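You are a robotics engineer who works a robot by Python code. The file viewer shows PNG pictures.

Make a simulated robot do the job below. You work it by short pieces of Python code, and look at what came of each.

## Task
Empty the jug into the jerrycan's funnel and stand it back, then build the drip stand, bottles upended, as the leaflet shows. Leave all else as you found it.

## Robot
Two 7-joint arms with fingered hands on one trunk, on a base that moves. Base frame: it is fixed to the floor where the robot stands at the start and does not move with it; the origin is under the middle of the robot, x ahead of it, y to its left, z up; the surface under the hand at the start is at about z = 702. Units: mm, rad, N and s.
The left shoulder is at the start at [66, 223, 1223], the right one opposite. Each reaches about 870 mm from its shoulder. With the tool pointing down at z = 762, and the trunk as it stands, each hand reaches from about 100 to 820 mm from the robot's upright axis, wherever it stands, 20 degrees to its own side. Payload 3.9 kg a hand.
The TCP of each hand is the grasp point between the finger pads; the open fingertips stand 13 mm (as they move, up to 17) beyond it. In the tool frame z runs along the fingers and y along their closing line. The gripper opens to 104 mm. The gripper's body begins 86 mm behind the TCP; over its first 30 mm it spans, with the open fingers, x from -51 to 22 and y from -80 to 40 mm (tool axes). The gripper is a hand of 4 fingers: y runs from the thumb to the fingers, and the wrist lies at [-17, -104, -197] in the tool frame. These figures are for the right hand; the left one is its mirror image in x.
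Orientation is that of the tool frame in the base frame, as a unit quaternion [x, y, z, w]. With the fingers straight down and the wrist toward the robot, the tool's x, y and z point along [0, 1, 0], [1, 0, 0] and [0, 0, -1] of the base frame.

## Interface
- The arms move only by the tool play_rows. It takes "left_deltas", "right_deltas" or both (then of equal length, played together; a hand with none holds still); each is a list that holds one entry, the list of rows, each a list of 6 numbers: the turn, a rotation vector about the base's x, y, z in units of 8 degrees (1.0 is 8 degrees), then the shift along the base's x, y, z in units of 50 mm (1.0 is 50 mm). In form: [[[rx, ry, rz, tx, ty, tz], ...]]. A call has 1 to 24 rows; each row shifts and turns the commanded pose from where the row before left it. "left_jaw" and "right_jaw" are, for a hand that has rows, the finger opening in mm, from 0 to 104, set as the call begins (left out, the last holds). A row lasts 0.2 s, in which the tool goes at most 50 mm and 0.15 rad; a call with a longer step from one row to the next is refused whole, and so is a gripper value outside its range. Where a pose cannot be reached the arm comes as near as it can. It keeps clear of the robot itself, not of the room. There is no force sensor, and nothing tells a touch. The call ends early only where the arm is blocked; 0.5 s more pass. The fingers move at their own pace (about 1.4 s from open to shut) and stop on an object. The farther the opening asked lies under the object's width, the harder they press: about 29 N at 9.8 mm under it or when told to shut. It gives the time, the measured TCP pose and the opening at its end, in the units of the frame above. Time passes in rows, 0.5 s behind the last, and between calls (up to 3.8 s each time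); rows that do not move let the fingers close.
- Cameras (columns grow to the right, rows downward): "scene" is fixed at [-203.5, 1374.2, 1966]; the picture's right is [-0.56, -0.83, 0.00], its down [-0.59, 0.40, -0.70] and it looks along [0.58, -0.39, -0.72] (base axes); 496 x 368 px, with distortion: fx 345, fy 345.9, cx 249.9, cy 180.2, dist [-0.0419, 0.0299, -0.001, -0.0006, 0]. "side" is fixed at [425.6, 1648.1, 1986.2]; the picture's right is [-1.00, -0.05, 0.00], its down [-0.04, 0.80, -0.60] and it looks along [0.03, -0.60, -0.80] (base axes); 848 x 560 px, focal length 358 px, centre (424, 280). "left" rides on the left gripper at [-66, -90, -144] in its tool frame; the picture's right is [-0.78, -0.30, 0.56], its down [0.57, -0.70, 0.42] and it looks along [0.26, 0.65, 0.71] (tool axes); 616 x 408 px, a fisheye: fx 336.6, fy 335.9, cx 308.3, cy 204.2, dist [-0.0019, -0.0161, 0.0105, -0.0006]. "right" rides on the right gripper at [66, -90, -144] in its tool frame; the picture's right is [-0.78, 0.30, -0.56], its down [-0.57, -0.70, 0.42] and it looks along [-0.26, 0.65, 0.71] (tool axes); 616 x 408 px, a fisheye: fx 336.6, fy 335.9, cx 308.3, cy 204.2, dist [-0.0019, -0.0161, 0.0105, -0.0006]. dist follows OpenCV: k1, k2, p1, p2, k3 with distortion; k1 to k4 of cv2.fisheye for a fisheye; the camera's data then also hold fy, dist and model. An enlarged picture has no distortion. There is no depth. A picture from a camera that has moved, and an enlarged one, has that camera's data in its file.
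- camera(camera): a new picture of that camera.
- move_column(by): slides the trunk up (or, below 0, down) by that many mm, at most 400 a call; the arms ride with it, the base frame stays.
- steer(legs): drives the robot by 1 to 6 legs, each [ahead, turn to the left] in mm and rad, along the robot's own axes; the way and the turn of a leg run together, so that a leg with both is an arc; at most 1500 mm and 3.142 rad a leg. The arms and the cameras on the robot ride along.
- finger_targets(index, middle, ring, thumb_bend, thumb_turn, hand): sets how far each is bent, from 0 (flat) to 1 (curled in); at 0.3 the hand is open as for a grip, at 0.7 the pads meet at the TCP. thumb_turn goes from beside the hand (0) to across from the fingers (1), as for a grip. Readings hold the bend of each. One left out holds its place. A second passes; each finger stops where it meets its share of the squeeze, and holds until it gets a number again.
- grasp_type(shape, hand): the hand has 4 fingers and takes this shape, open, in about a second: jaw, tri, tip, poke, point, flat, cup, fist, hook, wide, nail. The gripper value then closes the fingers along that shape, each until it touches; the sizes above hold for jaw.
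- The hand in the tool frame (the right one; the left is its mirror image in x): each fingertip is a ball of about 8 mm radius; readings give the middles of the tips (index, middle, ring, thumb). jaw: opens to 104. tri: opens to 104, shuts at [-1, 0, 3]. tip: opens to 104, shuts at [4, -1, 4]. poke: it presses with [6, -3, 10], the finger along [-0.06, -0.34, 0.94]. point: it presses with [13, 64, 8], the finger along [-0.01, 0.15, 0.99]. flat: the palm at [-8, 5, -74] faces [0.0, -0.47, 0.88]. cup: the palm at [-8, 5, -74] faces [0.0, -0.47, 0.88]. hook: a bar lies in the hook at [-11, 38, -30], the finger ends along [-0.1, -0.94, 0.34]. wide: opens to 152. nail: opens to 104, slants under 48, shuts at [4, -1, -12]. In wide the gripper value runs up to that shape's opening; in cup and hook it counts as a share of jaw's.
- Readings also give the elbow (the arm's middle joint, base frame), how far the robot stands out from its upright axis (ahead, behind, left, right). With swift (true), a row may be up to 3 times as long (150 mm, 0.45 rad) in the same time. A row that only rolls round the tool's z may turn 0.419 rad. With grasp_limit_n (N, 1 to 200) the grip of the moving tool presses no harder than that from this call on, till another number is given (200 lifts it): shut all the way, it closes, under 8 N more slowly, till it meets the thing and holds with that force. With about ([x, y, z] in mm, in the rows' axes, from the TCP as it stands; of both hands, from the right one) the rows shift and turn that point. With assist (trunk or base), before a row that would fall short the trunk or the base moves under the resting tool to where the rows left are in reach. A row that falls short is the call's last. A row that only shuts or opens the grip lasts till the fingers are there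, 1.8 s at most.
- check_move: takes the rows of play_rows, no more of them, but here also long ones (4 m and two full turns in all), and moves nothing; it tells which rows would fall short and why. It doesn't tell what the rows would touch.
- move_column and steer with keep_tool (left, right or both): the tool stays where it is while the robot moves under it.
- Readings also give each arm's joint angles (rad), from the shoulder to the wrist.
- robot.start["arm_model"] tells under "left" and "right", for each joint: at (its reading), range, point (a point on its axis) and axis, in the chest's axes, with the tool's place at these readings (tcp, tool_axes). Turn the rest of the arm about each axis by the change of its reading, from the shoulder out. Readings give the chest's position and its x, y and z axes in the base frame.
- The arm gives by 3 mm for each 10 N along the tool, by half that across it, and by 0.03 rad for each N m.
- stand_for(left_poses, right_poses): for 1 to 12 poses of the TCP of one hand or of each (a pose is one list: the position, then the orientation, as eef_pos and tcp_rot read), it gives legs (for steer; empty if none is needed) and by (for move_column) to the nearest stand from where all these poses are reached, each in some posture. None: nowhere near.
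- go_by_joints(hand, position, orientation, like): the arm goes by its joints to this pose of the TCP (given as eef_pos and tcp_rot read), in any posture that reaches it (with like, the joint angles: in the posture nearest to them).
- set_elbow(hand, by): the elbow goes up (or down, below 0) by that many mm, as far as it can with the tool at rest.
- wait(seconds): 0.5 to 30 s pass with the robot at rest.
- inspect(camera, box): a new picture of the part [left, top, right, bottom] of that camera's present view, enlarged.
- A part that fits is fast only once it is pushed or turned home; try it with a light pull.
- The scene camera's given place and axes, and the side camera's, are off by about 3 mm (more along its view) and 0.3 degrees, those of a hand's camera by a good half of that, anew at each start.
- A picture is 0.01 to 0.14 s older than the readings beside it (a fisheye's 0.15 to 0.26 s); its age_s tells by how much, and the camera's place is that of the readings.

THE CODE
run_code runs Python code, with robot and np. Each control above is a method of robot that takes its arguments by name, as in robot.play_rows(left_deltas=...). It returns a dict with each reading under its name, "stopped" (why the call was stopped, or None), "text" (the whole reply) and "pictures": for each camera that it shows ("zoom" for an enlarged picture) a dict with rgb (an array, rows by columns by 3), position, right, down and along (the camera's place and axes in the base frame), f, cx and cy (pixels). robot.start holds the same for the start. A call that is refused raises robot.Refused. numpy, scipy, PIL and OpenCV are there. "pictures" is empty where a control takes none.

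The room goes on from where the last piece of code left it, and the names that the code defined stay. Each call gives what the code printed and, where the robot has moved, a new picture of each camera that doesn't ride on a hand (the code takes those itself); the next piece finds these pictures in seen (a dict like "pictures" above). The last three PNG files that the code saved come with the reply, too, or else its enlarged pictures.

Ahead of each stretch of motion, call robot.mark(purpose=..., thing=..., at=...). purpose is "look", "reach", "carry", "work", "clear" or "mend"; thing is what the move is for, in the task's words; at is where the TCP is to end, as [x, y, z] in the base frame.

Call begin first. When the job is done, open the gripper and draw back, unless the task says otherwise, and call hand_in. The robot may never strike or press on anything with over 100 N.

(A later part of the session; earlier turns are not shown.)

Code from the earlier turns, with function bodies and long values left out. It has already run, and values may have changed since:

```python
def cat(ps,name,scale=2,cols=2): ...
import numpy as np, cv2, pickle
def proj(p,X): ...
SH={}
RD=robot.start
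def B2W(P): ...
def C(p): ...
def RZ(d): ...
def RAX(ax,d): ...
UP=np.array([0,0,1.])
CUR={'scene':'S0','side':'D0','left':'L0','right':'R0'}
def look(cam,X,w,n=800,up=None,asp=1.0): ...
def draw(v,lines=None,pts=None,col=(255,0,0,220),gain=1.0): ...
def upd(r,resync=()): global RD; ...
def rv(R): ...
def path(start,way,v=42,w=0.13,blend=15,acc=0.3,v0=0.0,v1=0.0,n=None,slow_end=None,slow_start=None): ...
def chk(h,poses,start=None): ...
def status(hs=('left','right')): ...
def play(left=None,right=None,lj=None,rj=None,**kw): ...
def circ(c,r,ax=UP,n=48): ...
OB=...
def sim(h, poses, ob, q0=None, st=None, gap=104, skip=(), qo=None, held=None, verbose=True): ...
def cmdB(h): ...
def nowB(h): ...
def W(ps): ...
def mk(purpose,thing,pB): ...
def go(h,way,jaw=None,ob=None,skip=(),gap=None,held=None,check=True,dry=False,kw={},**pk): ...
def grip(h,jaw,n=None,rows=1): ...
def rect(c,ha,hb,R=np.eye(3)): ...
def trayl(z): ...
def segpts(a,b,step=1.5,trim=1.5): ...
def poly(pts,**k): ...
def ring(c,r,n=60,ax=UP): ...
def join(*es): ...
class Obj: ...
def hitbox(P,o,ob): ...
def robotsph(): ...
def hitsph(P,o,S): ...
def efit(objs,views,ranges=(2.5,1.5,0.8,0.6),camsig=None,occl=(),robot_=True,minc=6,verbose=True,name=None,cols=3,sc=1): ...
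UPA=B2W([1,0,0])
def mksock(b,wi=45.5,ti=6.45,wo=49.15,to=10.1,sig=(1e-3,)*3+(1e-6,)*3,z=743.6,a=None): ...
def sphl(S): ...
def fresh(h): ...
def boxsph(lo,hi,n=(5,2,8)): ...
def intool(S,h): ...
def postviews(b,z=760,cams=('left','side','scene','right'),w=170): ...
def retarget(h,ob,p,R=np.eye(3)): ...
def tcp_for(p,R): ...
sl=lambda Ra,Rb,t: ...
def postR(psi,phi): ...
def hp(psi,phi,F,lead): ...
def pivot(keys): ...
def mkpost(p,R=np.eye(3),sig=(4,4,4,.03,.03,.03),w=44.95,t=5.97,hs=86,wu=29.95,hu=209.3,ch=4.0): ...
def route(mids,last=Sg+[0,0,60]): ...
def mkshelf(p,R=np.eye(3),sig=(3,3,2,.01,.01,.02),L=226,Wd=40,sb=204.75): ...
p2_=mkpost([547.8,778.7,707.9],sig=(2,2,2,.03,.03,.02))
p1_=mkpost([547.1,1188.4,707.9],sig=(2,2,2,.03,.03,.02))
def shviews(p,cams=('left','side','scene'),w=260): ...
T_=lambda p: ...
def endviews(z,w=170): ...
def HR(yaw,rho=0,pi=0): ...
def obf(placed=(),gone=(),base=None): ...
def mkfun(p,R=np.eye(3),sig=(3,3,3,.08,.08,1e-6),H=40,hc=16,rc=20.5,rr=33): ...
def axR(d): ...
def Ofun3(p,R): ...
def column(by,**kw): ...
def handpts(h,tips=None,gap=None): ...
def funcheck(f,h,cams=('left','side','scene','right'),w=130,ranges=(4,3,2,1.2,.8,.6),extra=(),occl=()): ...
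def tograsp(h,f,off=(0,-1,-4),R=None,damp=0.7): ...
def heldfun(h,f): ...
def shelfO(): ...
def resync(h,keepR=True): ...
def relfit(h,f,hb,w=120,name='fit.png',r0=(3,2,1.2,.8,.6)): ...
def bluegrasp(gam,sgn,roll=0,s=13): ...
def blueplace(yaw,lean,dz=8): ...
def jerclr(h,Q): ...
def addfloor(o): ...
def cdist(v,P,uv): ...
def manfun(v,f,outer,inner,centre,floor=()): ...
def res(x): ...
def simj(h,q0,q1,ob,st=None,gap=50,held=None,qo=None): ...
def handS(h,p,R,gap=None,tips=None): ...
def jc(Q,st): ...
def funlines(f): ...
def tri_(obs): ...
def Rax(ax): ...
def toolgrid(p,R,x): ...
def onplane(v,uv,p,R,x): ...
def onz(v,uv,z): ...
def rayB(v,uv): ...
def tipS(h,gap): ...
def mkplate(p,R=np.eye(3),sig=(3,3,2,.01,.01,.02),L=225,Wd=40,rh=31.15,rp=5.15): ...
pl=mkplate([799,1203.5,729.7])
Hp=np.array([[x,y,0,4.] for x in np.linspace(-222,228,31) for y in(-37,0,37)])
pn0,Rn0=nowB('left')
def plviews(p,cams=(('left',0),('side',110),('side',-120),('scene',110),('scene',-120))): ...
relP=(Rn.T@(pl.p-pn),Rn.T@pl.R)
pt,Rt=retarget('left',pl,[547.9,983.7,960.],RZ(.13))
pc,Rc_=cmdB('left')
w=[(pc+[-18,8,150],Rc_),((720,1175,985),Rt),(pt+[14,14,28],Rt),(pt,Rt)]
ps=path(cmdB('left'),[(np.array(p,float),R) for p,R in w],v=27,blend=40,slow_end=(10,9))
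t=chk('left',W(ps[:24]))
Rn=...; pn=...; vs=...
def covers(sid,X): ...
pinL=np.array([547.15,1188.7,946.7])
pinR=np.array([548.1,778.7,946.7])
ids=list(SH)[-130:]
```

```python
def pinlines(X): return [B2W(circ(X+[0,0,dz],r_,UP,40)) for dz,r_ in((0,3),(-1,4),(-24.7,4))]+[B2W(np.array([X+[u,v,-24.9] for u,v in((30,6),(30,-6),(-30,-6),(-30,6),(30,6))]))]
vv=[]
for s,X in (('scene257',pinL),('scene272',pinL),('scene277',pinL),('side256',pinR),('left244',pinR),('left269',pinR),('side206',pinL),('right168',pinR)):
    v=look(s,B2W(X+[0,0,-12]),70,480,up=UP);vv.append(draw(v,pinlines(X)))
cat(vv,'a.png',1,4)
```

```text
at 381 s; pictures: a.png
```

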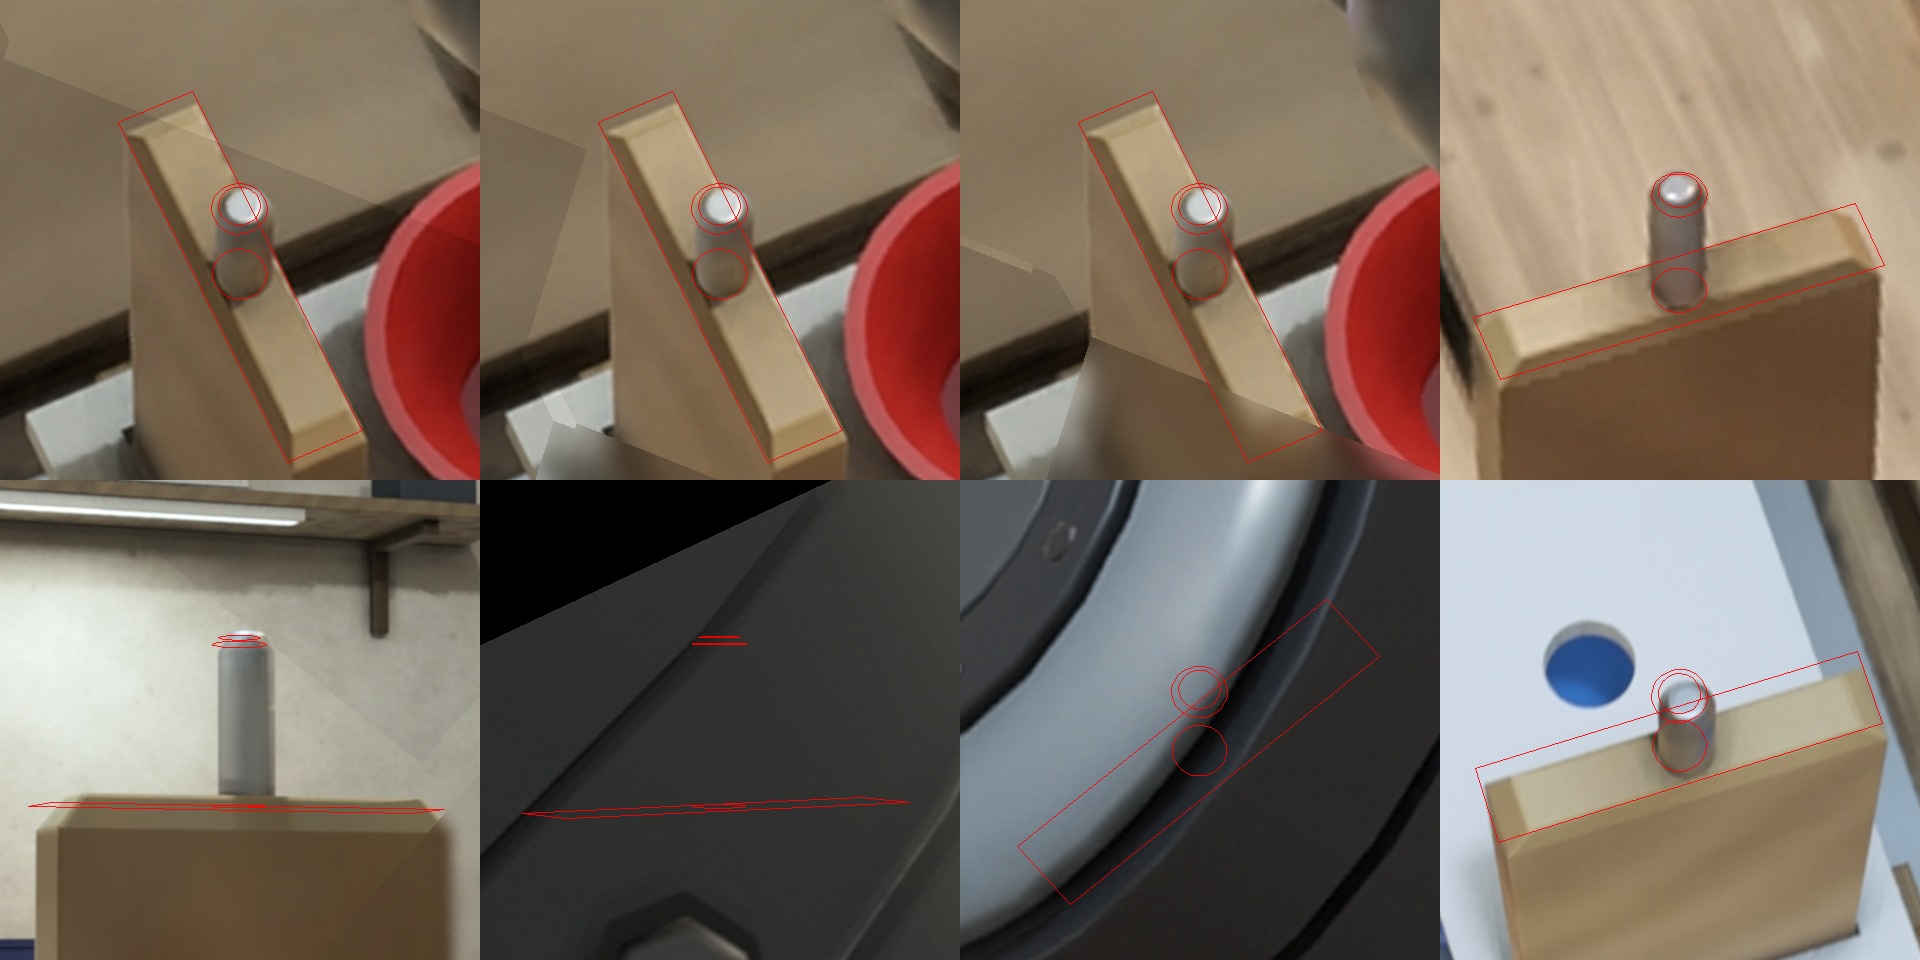

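```python
pinL=np.array([547.1,1188.3,946.7]);pinR=np.array([548.2,778.8,946.7])
pt,Rt=retarget('left',pl,[547.65,983.55,954.3],RZ(.15))
pn0,Rn0=nowB('left');relP=(Rn0.T@(pl.p-pn0),Rn0.T@pl.R)
r=go('left',[(pt,Rt)],v=3,blend=1,n=2)
pn,Rn=nowB('left');pl.p=pn+Rn@relP[0];pl.R=Rn@relP[1];status(('left',))
def plfit(z,rg=(2.5,1.5,1,.7)):
    vs=[look(c,B2W([547.5,b,z]),w,700,up=UPA) for c,b,w in (('left',1160,170),('scene',1170,120),('side',1185,120),('side',790,120),('right',800,170),('left',985,260))]
    efit([pl],vs,ranges=rg,name='fit.png',sc=.9)
    print('holeL-pin',pl.p+pl.R@[0,204.75,0]-pinL,'holeR-pin',pl.p+pl.R@[0,-204.75,0]-pinR,'in tool',nowB('left')[1].T@(pl.p-nowB('left')[0]));return vs
vs=plfit(954)
```

```text
left B [543.06 986.99 954.2 ] err [ 0.96  0.36 -0.2 ] [ 0.26 -0.21  0.32] gap 77.1 q [ 1.75  0.84 -2.06  2.12 -0.86  1.04  1.07] elb [ 652.47 1255.33 1343.8 ]
t 382.1 chest [ 307.38  922.2  1249.7 ] base [76.5, 966.9, 0.261]
[v0 o0 n289 0.04] [v1 o0 n201 0.05] [v2 o0 n74 0.03] [v3 o0 n173 0.04] [v4 o0 n8 0.04] [v5 o0 n437 0.04]
 obj 0 p [546.54 983.6  956.31] rot [0.29 0.11 1.19] +- [0.18 0.18 0.27] [0.03 0.07 0.02]
holeL-pin [-4.82  0.01 10.64] holeR-pin [2.6  0.1  8.59] in tool [ 3.37 -3.49 -2.13]
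at 382 s; pictures: scene, side, fit.png
```

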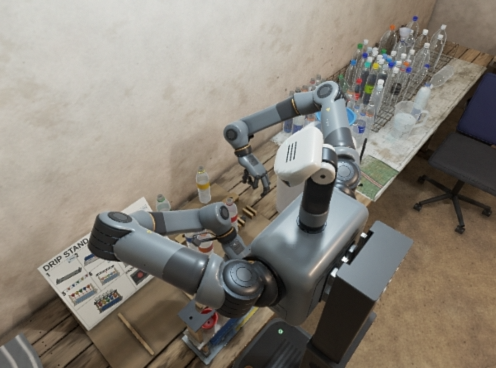

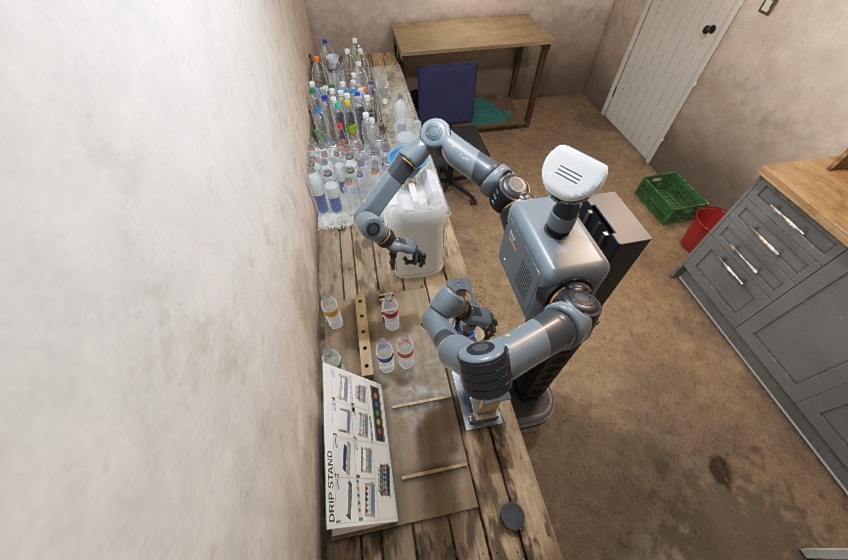

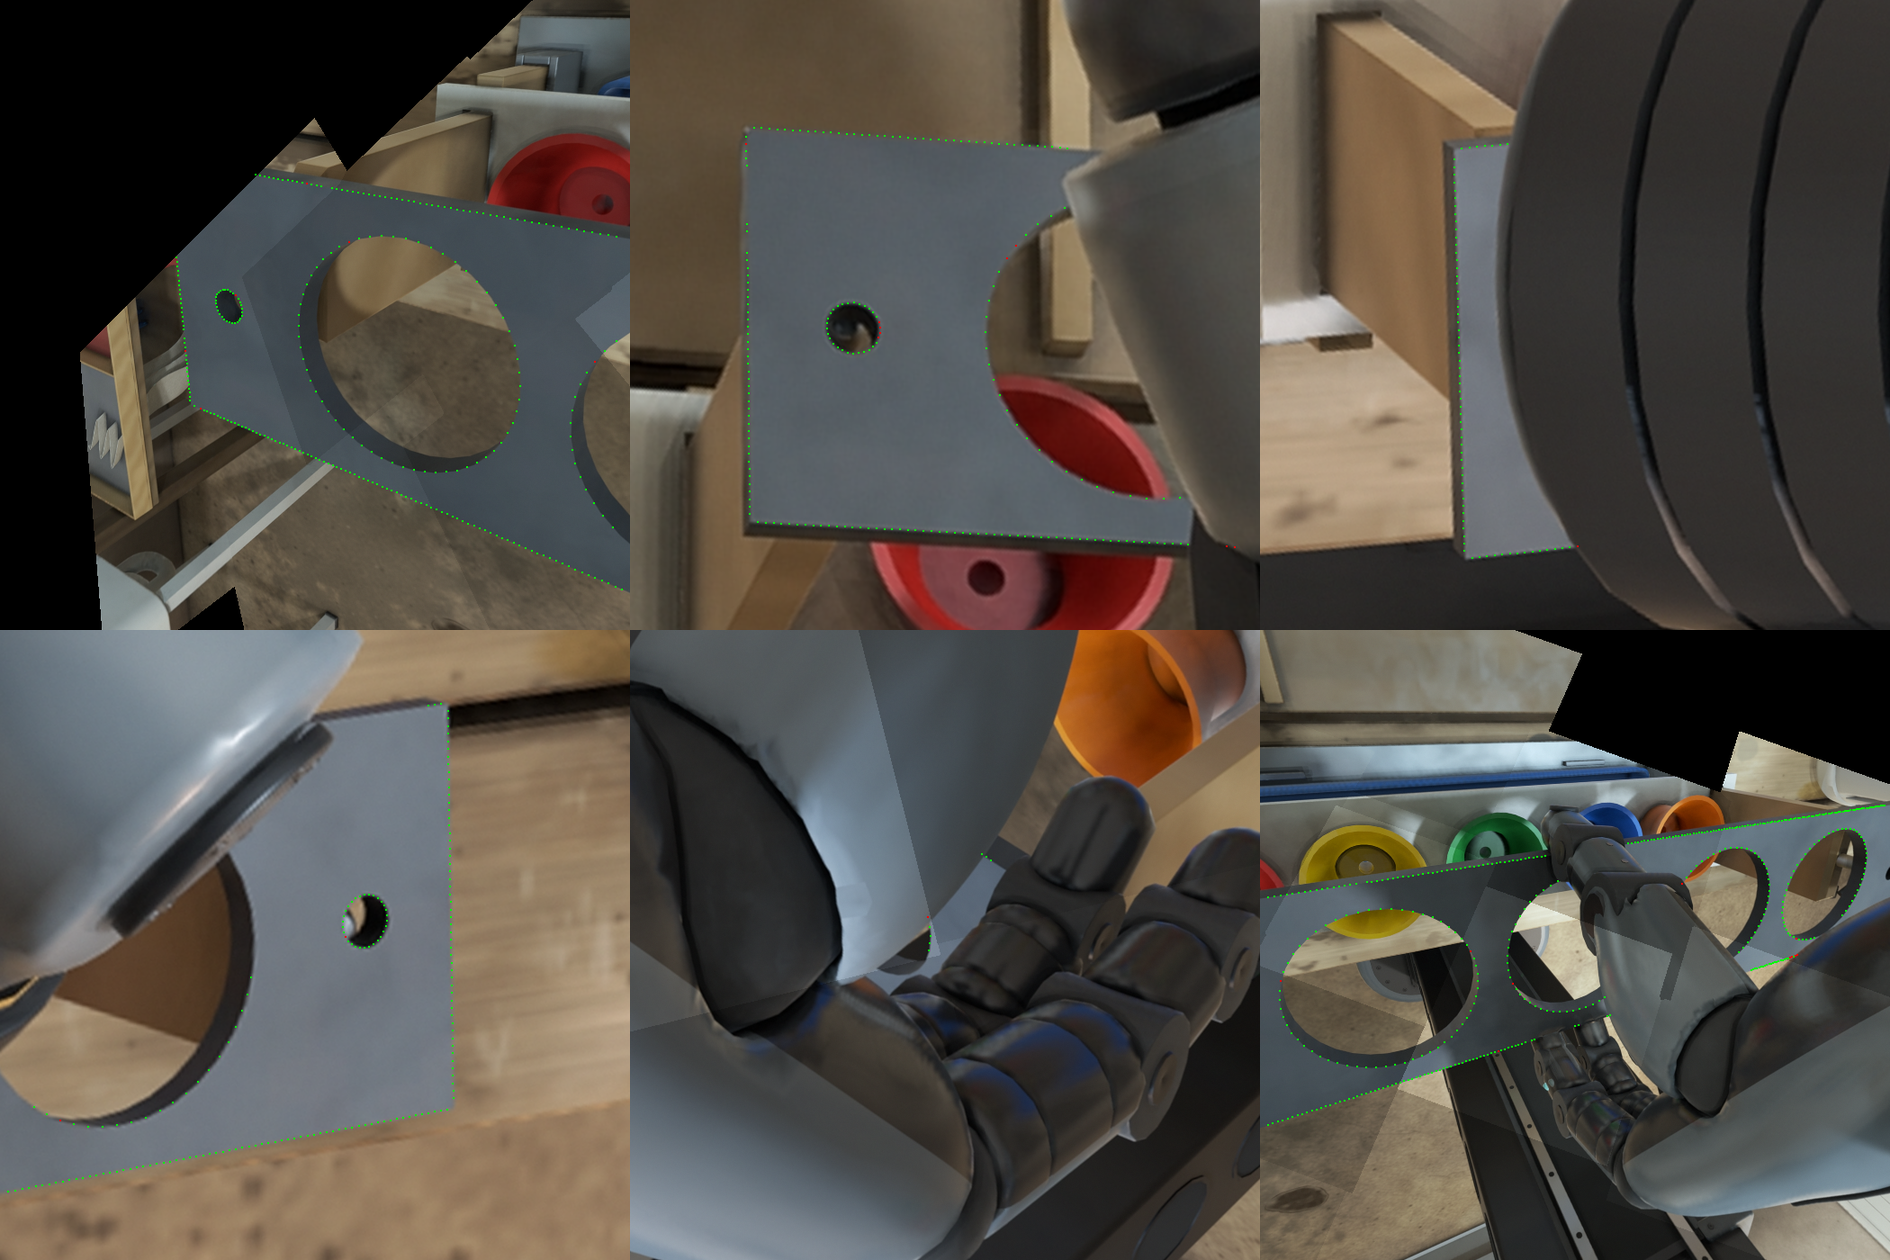

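```python
CUR.clear()
vs=plfit(954,(4,2.5,1.5,1,.7))
r=robot.camera(camera='left');print({k:v for k,v in r.items() if k not in('pictures',)})
```

```text
[v0 o0 n289 0.04] [v1 o0 n202 0.05] [v2 o0 n73 0.03] [v3 o0 n173 0.03] [v4 o0 n8 0.03] [v5 o0 n435 0.03]
 obj 0 p [546.53 983.61 956.31] rot [0.29 0.12 1.19] +- [0.18 0.18 0.27] [0.03 0.07 0.02]
holeL-pin [-4.82  0.01 10.64] holeR-pin [2.59 0.1  8.58] in tool [ 3.37 -3.48 -2.13]
{'stopped': None, 'text': 'taken', 'taken': ''}
at 382 s; pictures: fit.png
```

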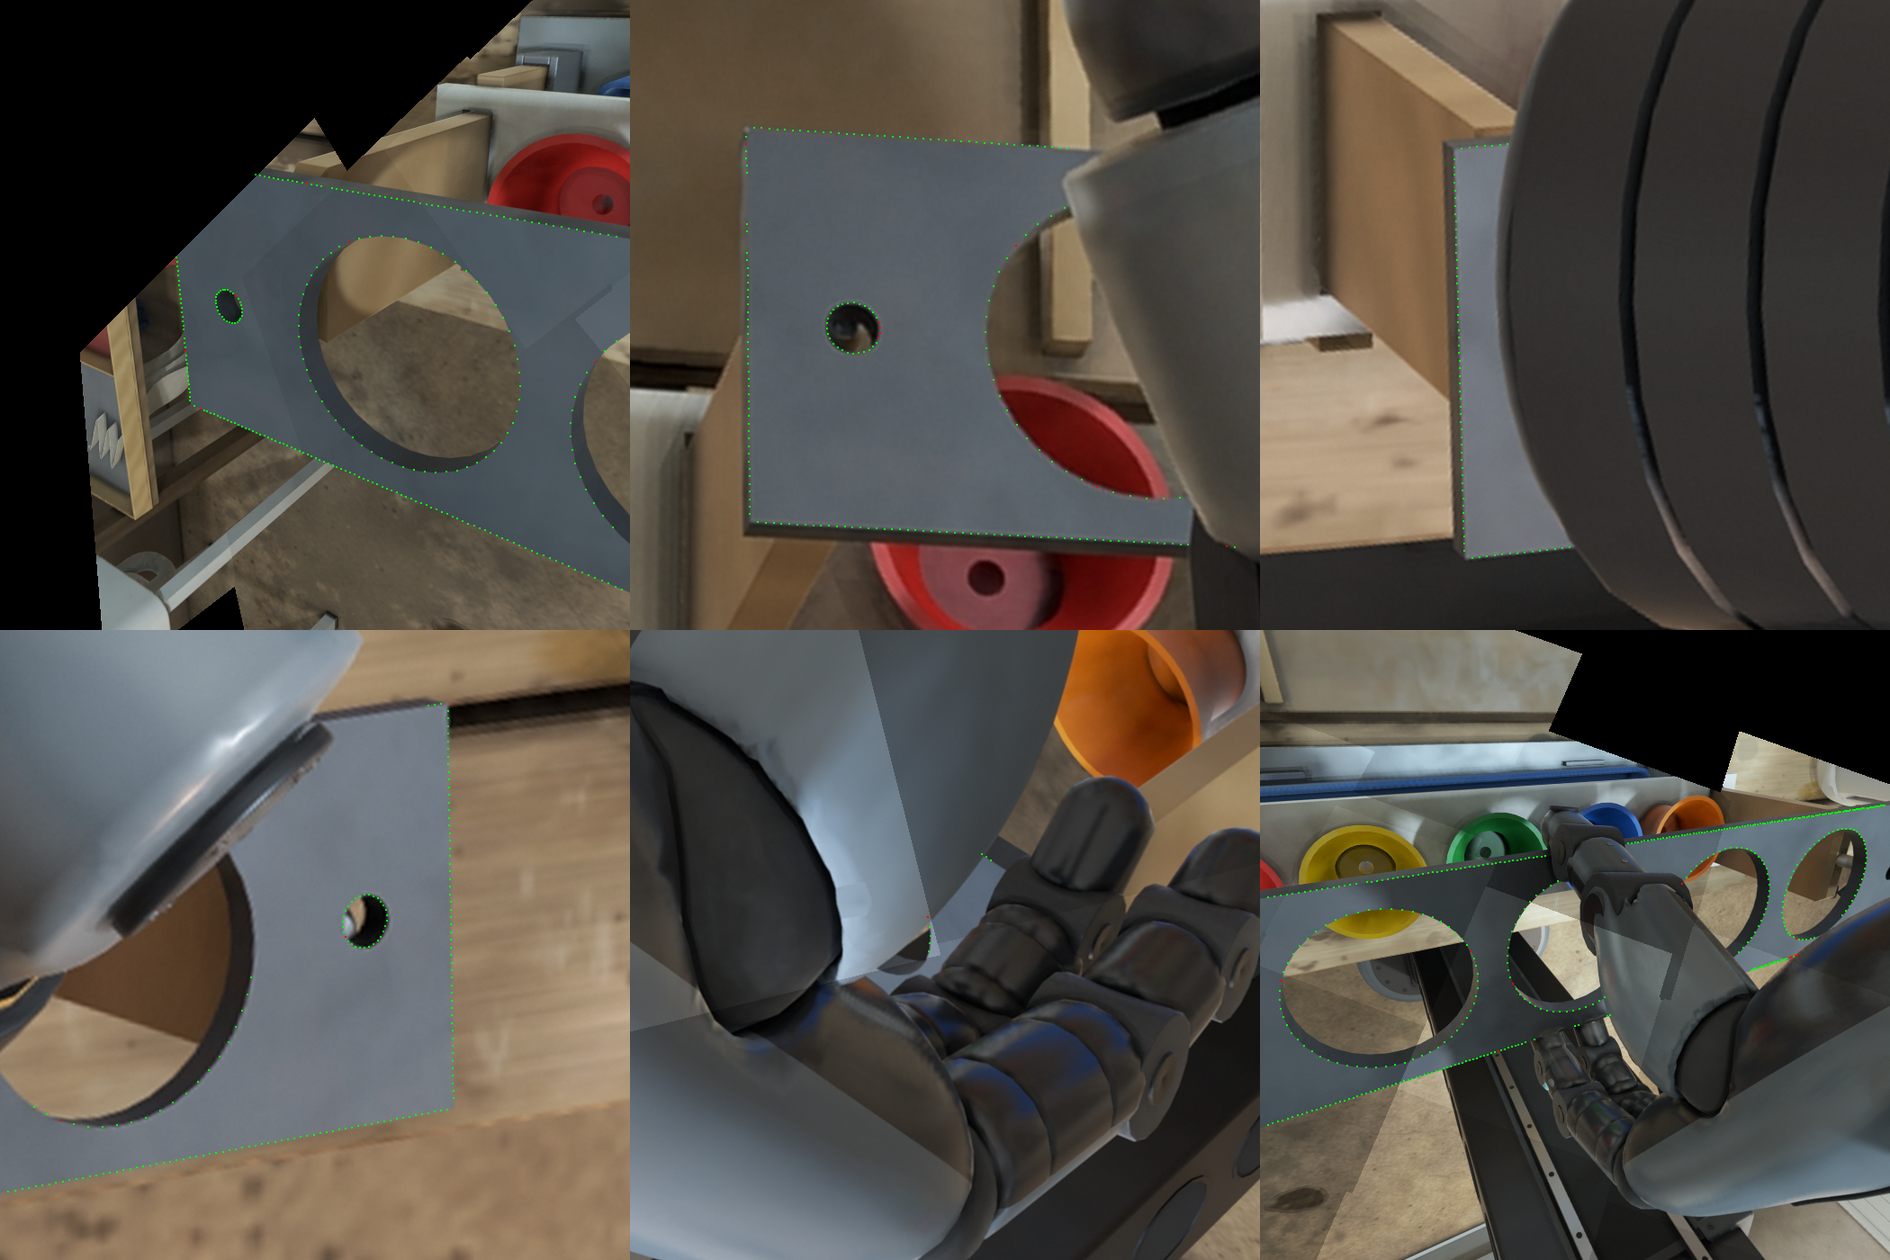

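```python
print(RD['left_fingertips'])
r=upd(robot.wait(seconds=1.0));print(RD['left_fingertips']);status(('left',))
vs=plfit(954,(5,3,2,1.2,.8))
```

```text
[[-10.0, 39.7, 3.9], [10.6, 40.2, 4.3], [33.3, 39.3, 0.3], [-0.9, -51.9, 4.2]]
[[-10.0, 39.7, 3.9], [10.6, 40.2, 4.3], [33.6, 40.8, 0.2], [-0.4, -52.4, 3.3]]
left B [543.13 986.87 954.3 ] err [ 1.03  0.24 -0.1 ] [ 0.24 -0.37  0.32] gap 77.1 q [ 1.75  0.84 -2.06  2.12 -0.86  1.04  1.07] elb [ 652.47 1255.33 1343.8 ]
t 383.1 chest [ 307.38  922.2  1249.7 ] base [76.5, 966.9, 0.261]
[v0 o0 n292 0.04] [v1 o0 n203 0.06] [v2 o0 n73 0.03] [v3 o0 n171 0.04] [v4 o0 n5 0.05] [v5 o0 n440 0.04]
 obj 0 p [546.6  983.33 956.15] rot [0.44 0.07 0.81] +- [0.18 0.18 0.28] [0.03 0.08 0.02]
holeL-pin [-3.38 -0.25 11.03] holeR-pin [ 1.29 -0.2   7.87] in tool [ 3.53 -3.48 -1.86]
at 383 s; pictures: scene, side, fit.png
```

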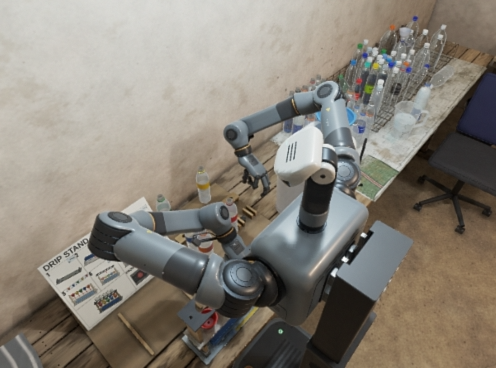

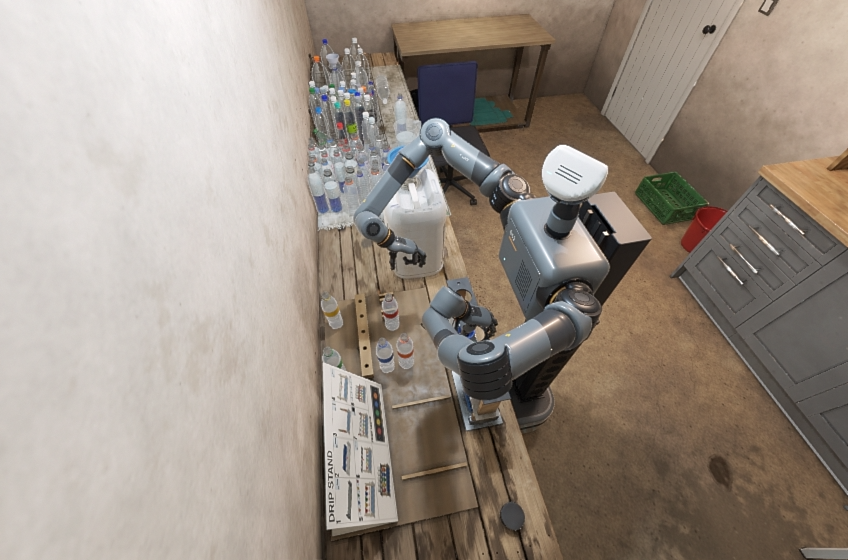

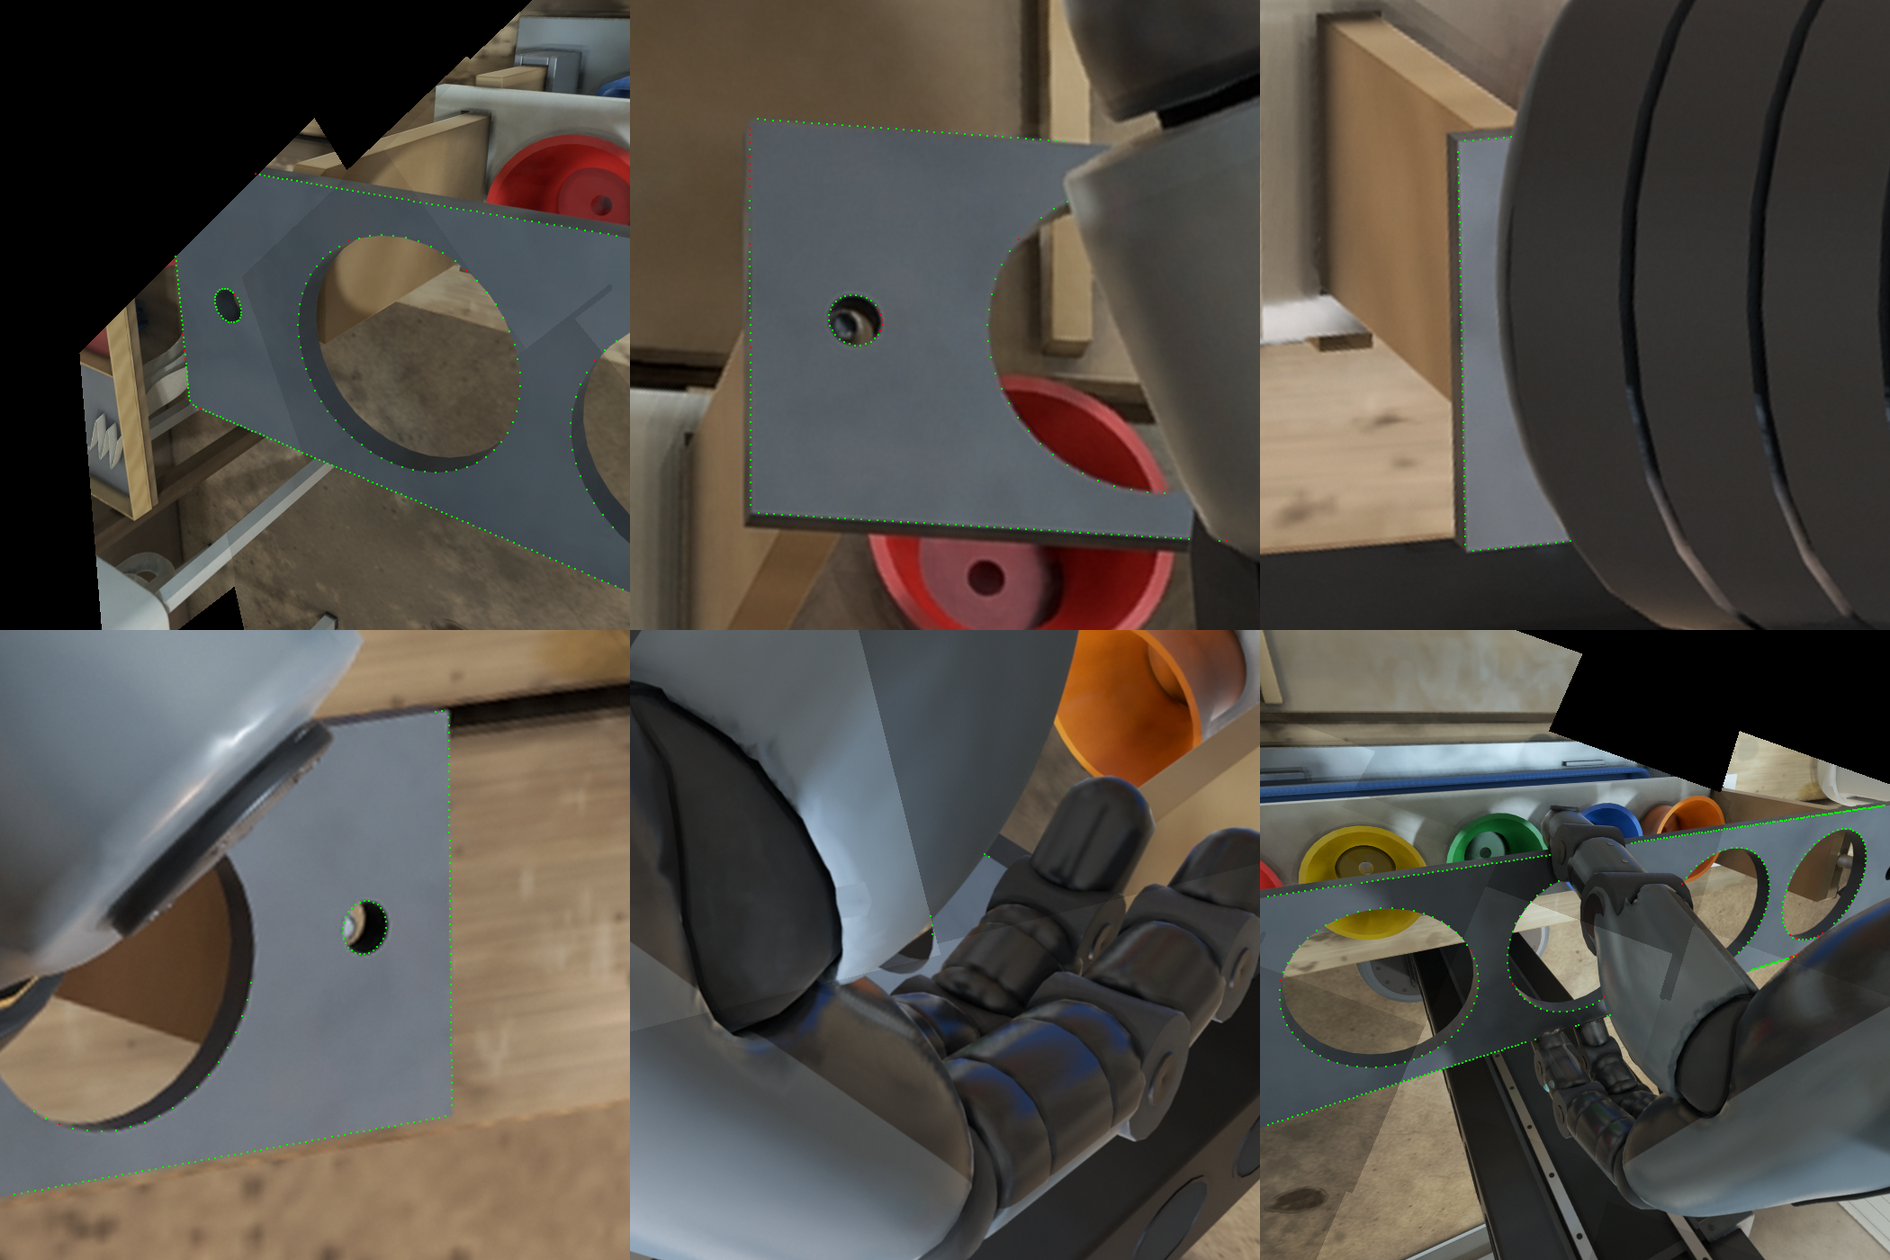

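```python
pc,Rc_=cmdB('left');pn0,Rn0=nowB('left')
dR=RZ(-.55);pt=pl.p+dR@(pc-pl.p)+[1.0,.2,0];Rt=dR@Rc_
relP=(Rn0.T@(pl.p-pn0),Rn0.T@pl.R)
mk('carry','dark top plate',pt+[0,0,-28])
r=go('left',[(pt+[0,0,-1],Rt),(pt+[0,0,-8.5],Rt)],v=1.3,blend=.5)
pn,Rn=nowB('left');pl.p=pn+Rn@relP[0];pl.R=Rn@relP[1];status(('left',));print(RD['left_fingertips'])
vs=plfit(948,(5,3,2,1.2,.8))
```

```text
left B [544.07 987.36 946.3 ] err [0.95 0.49 0.4 ] [ 0.35 -0.14  0.38] gap 77.2 q [ 1.74  0.82 -2.06  2.1  -0.87  1.04  1.06] elb [ 654.37 1249.71 1338.4 ]
t 385.4 chest [ 307.38  922.2  1249.7 ] base [76.5, 966.9, 0.261]
[[-10.0, 39.7, 3.9], [10.6, 40.2, 4.3], [33.6, 40.8, 0.2], [1.8, -52.3, 3.5]]
[v0 o0 n289 0.04] [v1 o0 n208 0.05] [v2 o0 n82 0.03] [v3 o0 n176 0.04] [v4 o0 n5 0.64] [v5 o0 n433 0.03]
 obj 0 p [547.81 982.87 948.6 ] rot [ 0.6   0.07 -0.05] +- [0.18 0.19 0.28] [0.03 0.08 0.02]
holeL-pin [ 0.9  -0.69  4.04] holeR-pin [-0.58 -0.67 -0.23] in tool [ 4.43 -3.78 -2.34]
at 385 s; pictures: scene, side, fit.png
```

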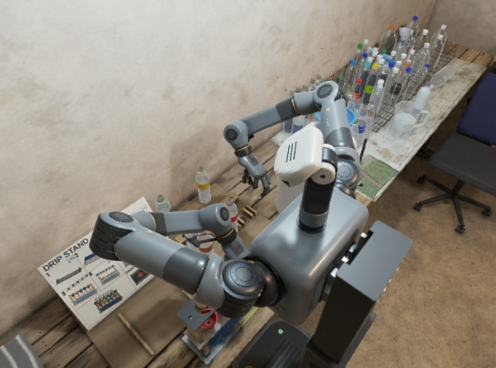

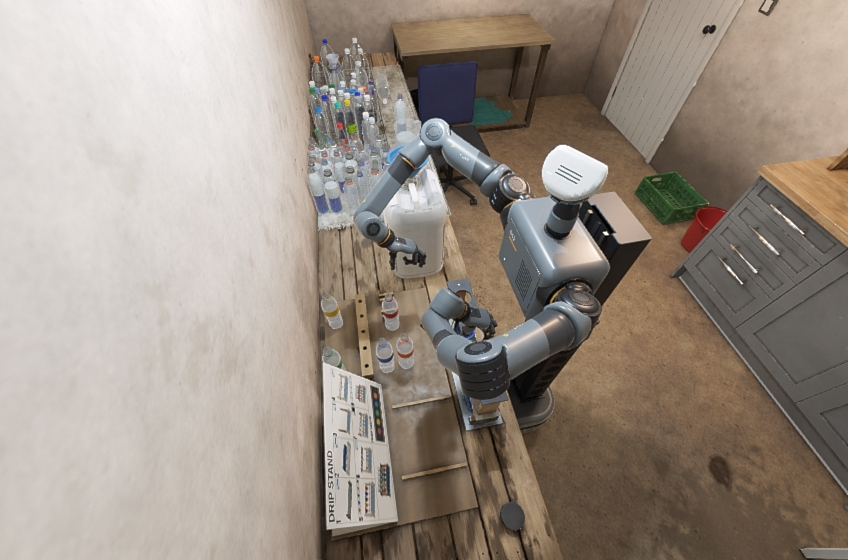

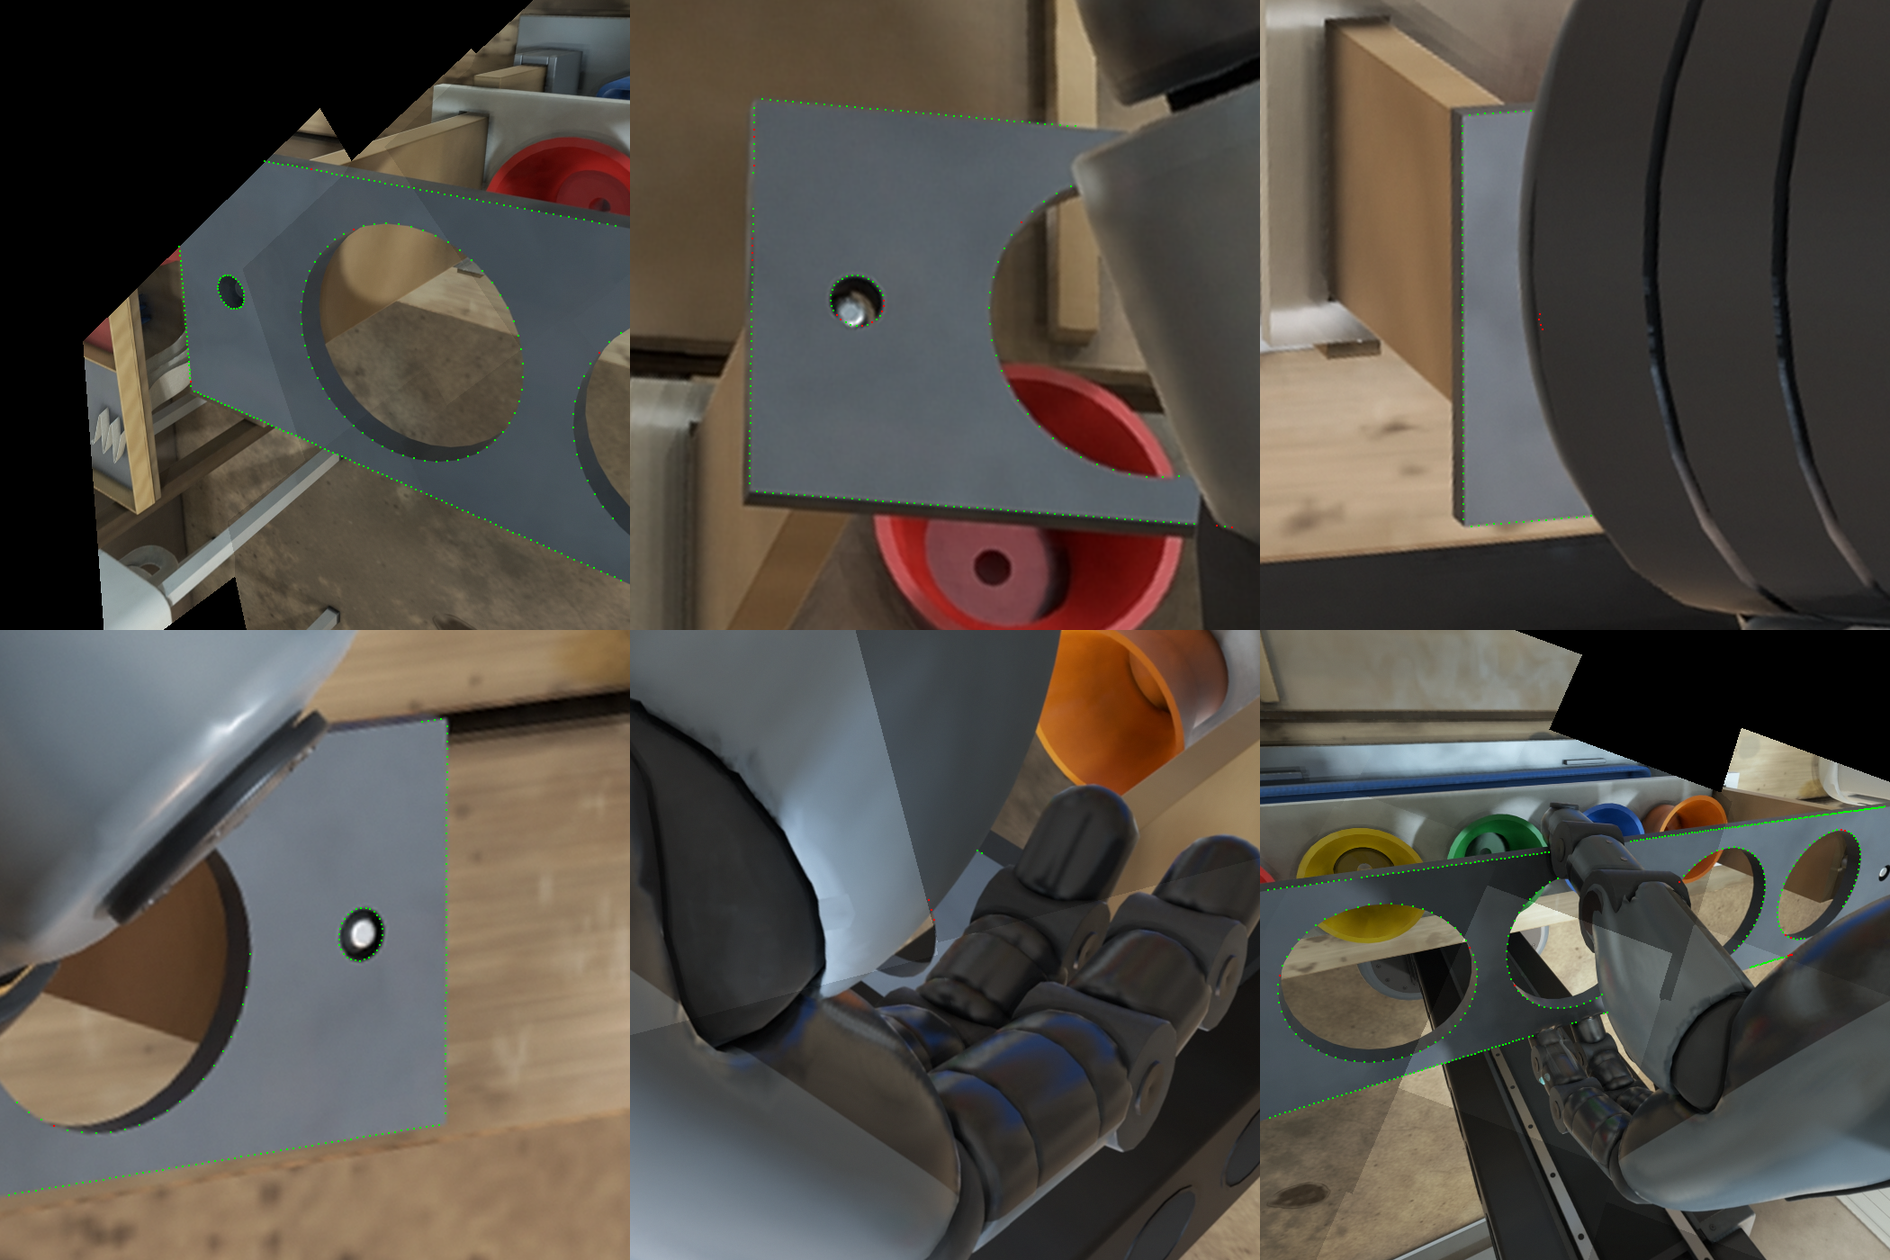

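```python
pc,Rc_=cmdB('left');pn0,Rn0=nowB('left');relP=(Rn0.T@(pl.p-pn0),Rn0.T@pl.R)
dR=RAX([1,0,0],-.5);Rt=dR@Rc_;pt=pc+[0,.5,-20]
r=go('left',[(pc+[0,.4,-6],sl(Rc_,Rt,.5)),(pt,Rt)],v=3,blend=.5)
pn,Rn=nowB('left');pl.p=pn+Rn@relP[0];pl.R=Rn@relP[1];status(('left',));print(RD['left_fingertips'])
vs=plfit(930,(5,3,2,1.2,.8))
```

```text
left B [544.1  986.63 927.8 ] err [ 0.97 -0.74  1.9 ] [-0.06 -0.27  0.39] gap 77.1 q [ 1.71  0.8  -2.09  2.07 -0.89  1.    1.03] elb [ 657.07 1248.11 1330.7 ]
t 387.7 chest [ 306.78  922.24 1251.8 ] base [76.5, 966.9, 0.261]
[[-9.4, 38.9, 3.5], [10.6, 40.2, 4.3], [33.6, 40.8, 0.2], [1.8, -52.3, 3.5]]
[v0 o0 n282 0.05] [v1 o0 n209 0.07] [v2 o0 n112 0.03] [v3 o0 n179 0.04] [v4 o0 n12 0.13] [v5 o0 n432 0.04]
 obj 0 p [547.73 983.54 930.92] rot [ 0.01 -0.05 -0.06] +- [0.18 0.19 0.28] [0.03 0.08 0.02]
holeL-pin [  0.85  -0.01 -15.73] holeR-pin [ -0.7   -0.01 -15.82] in tool [ 3.09 -3.66 -3.09]
at 388 s; pictures: scene, side, fit.png
```

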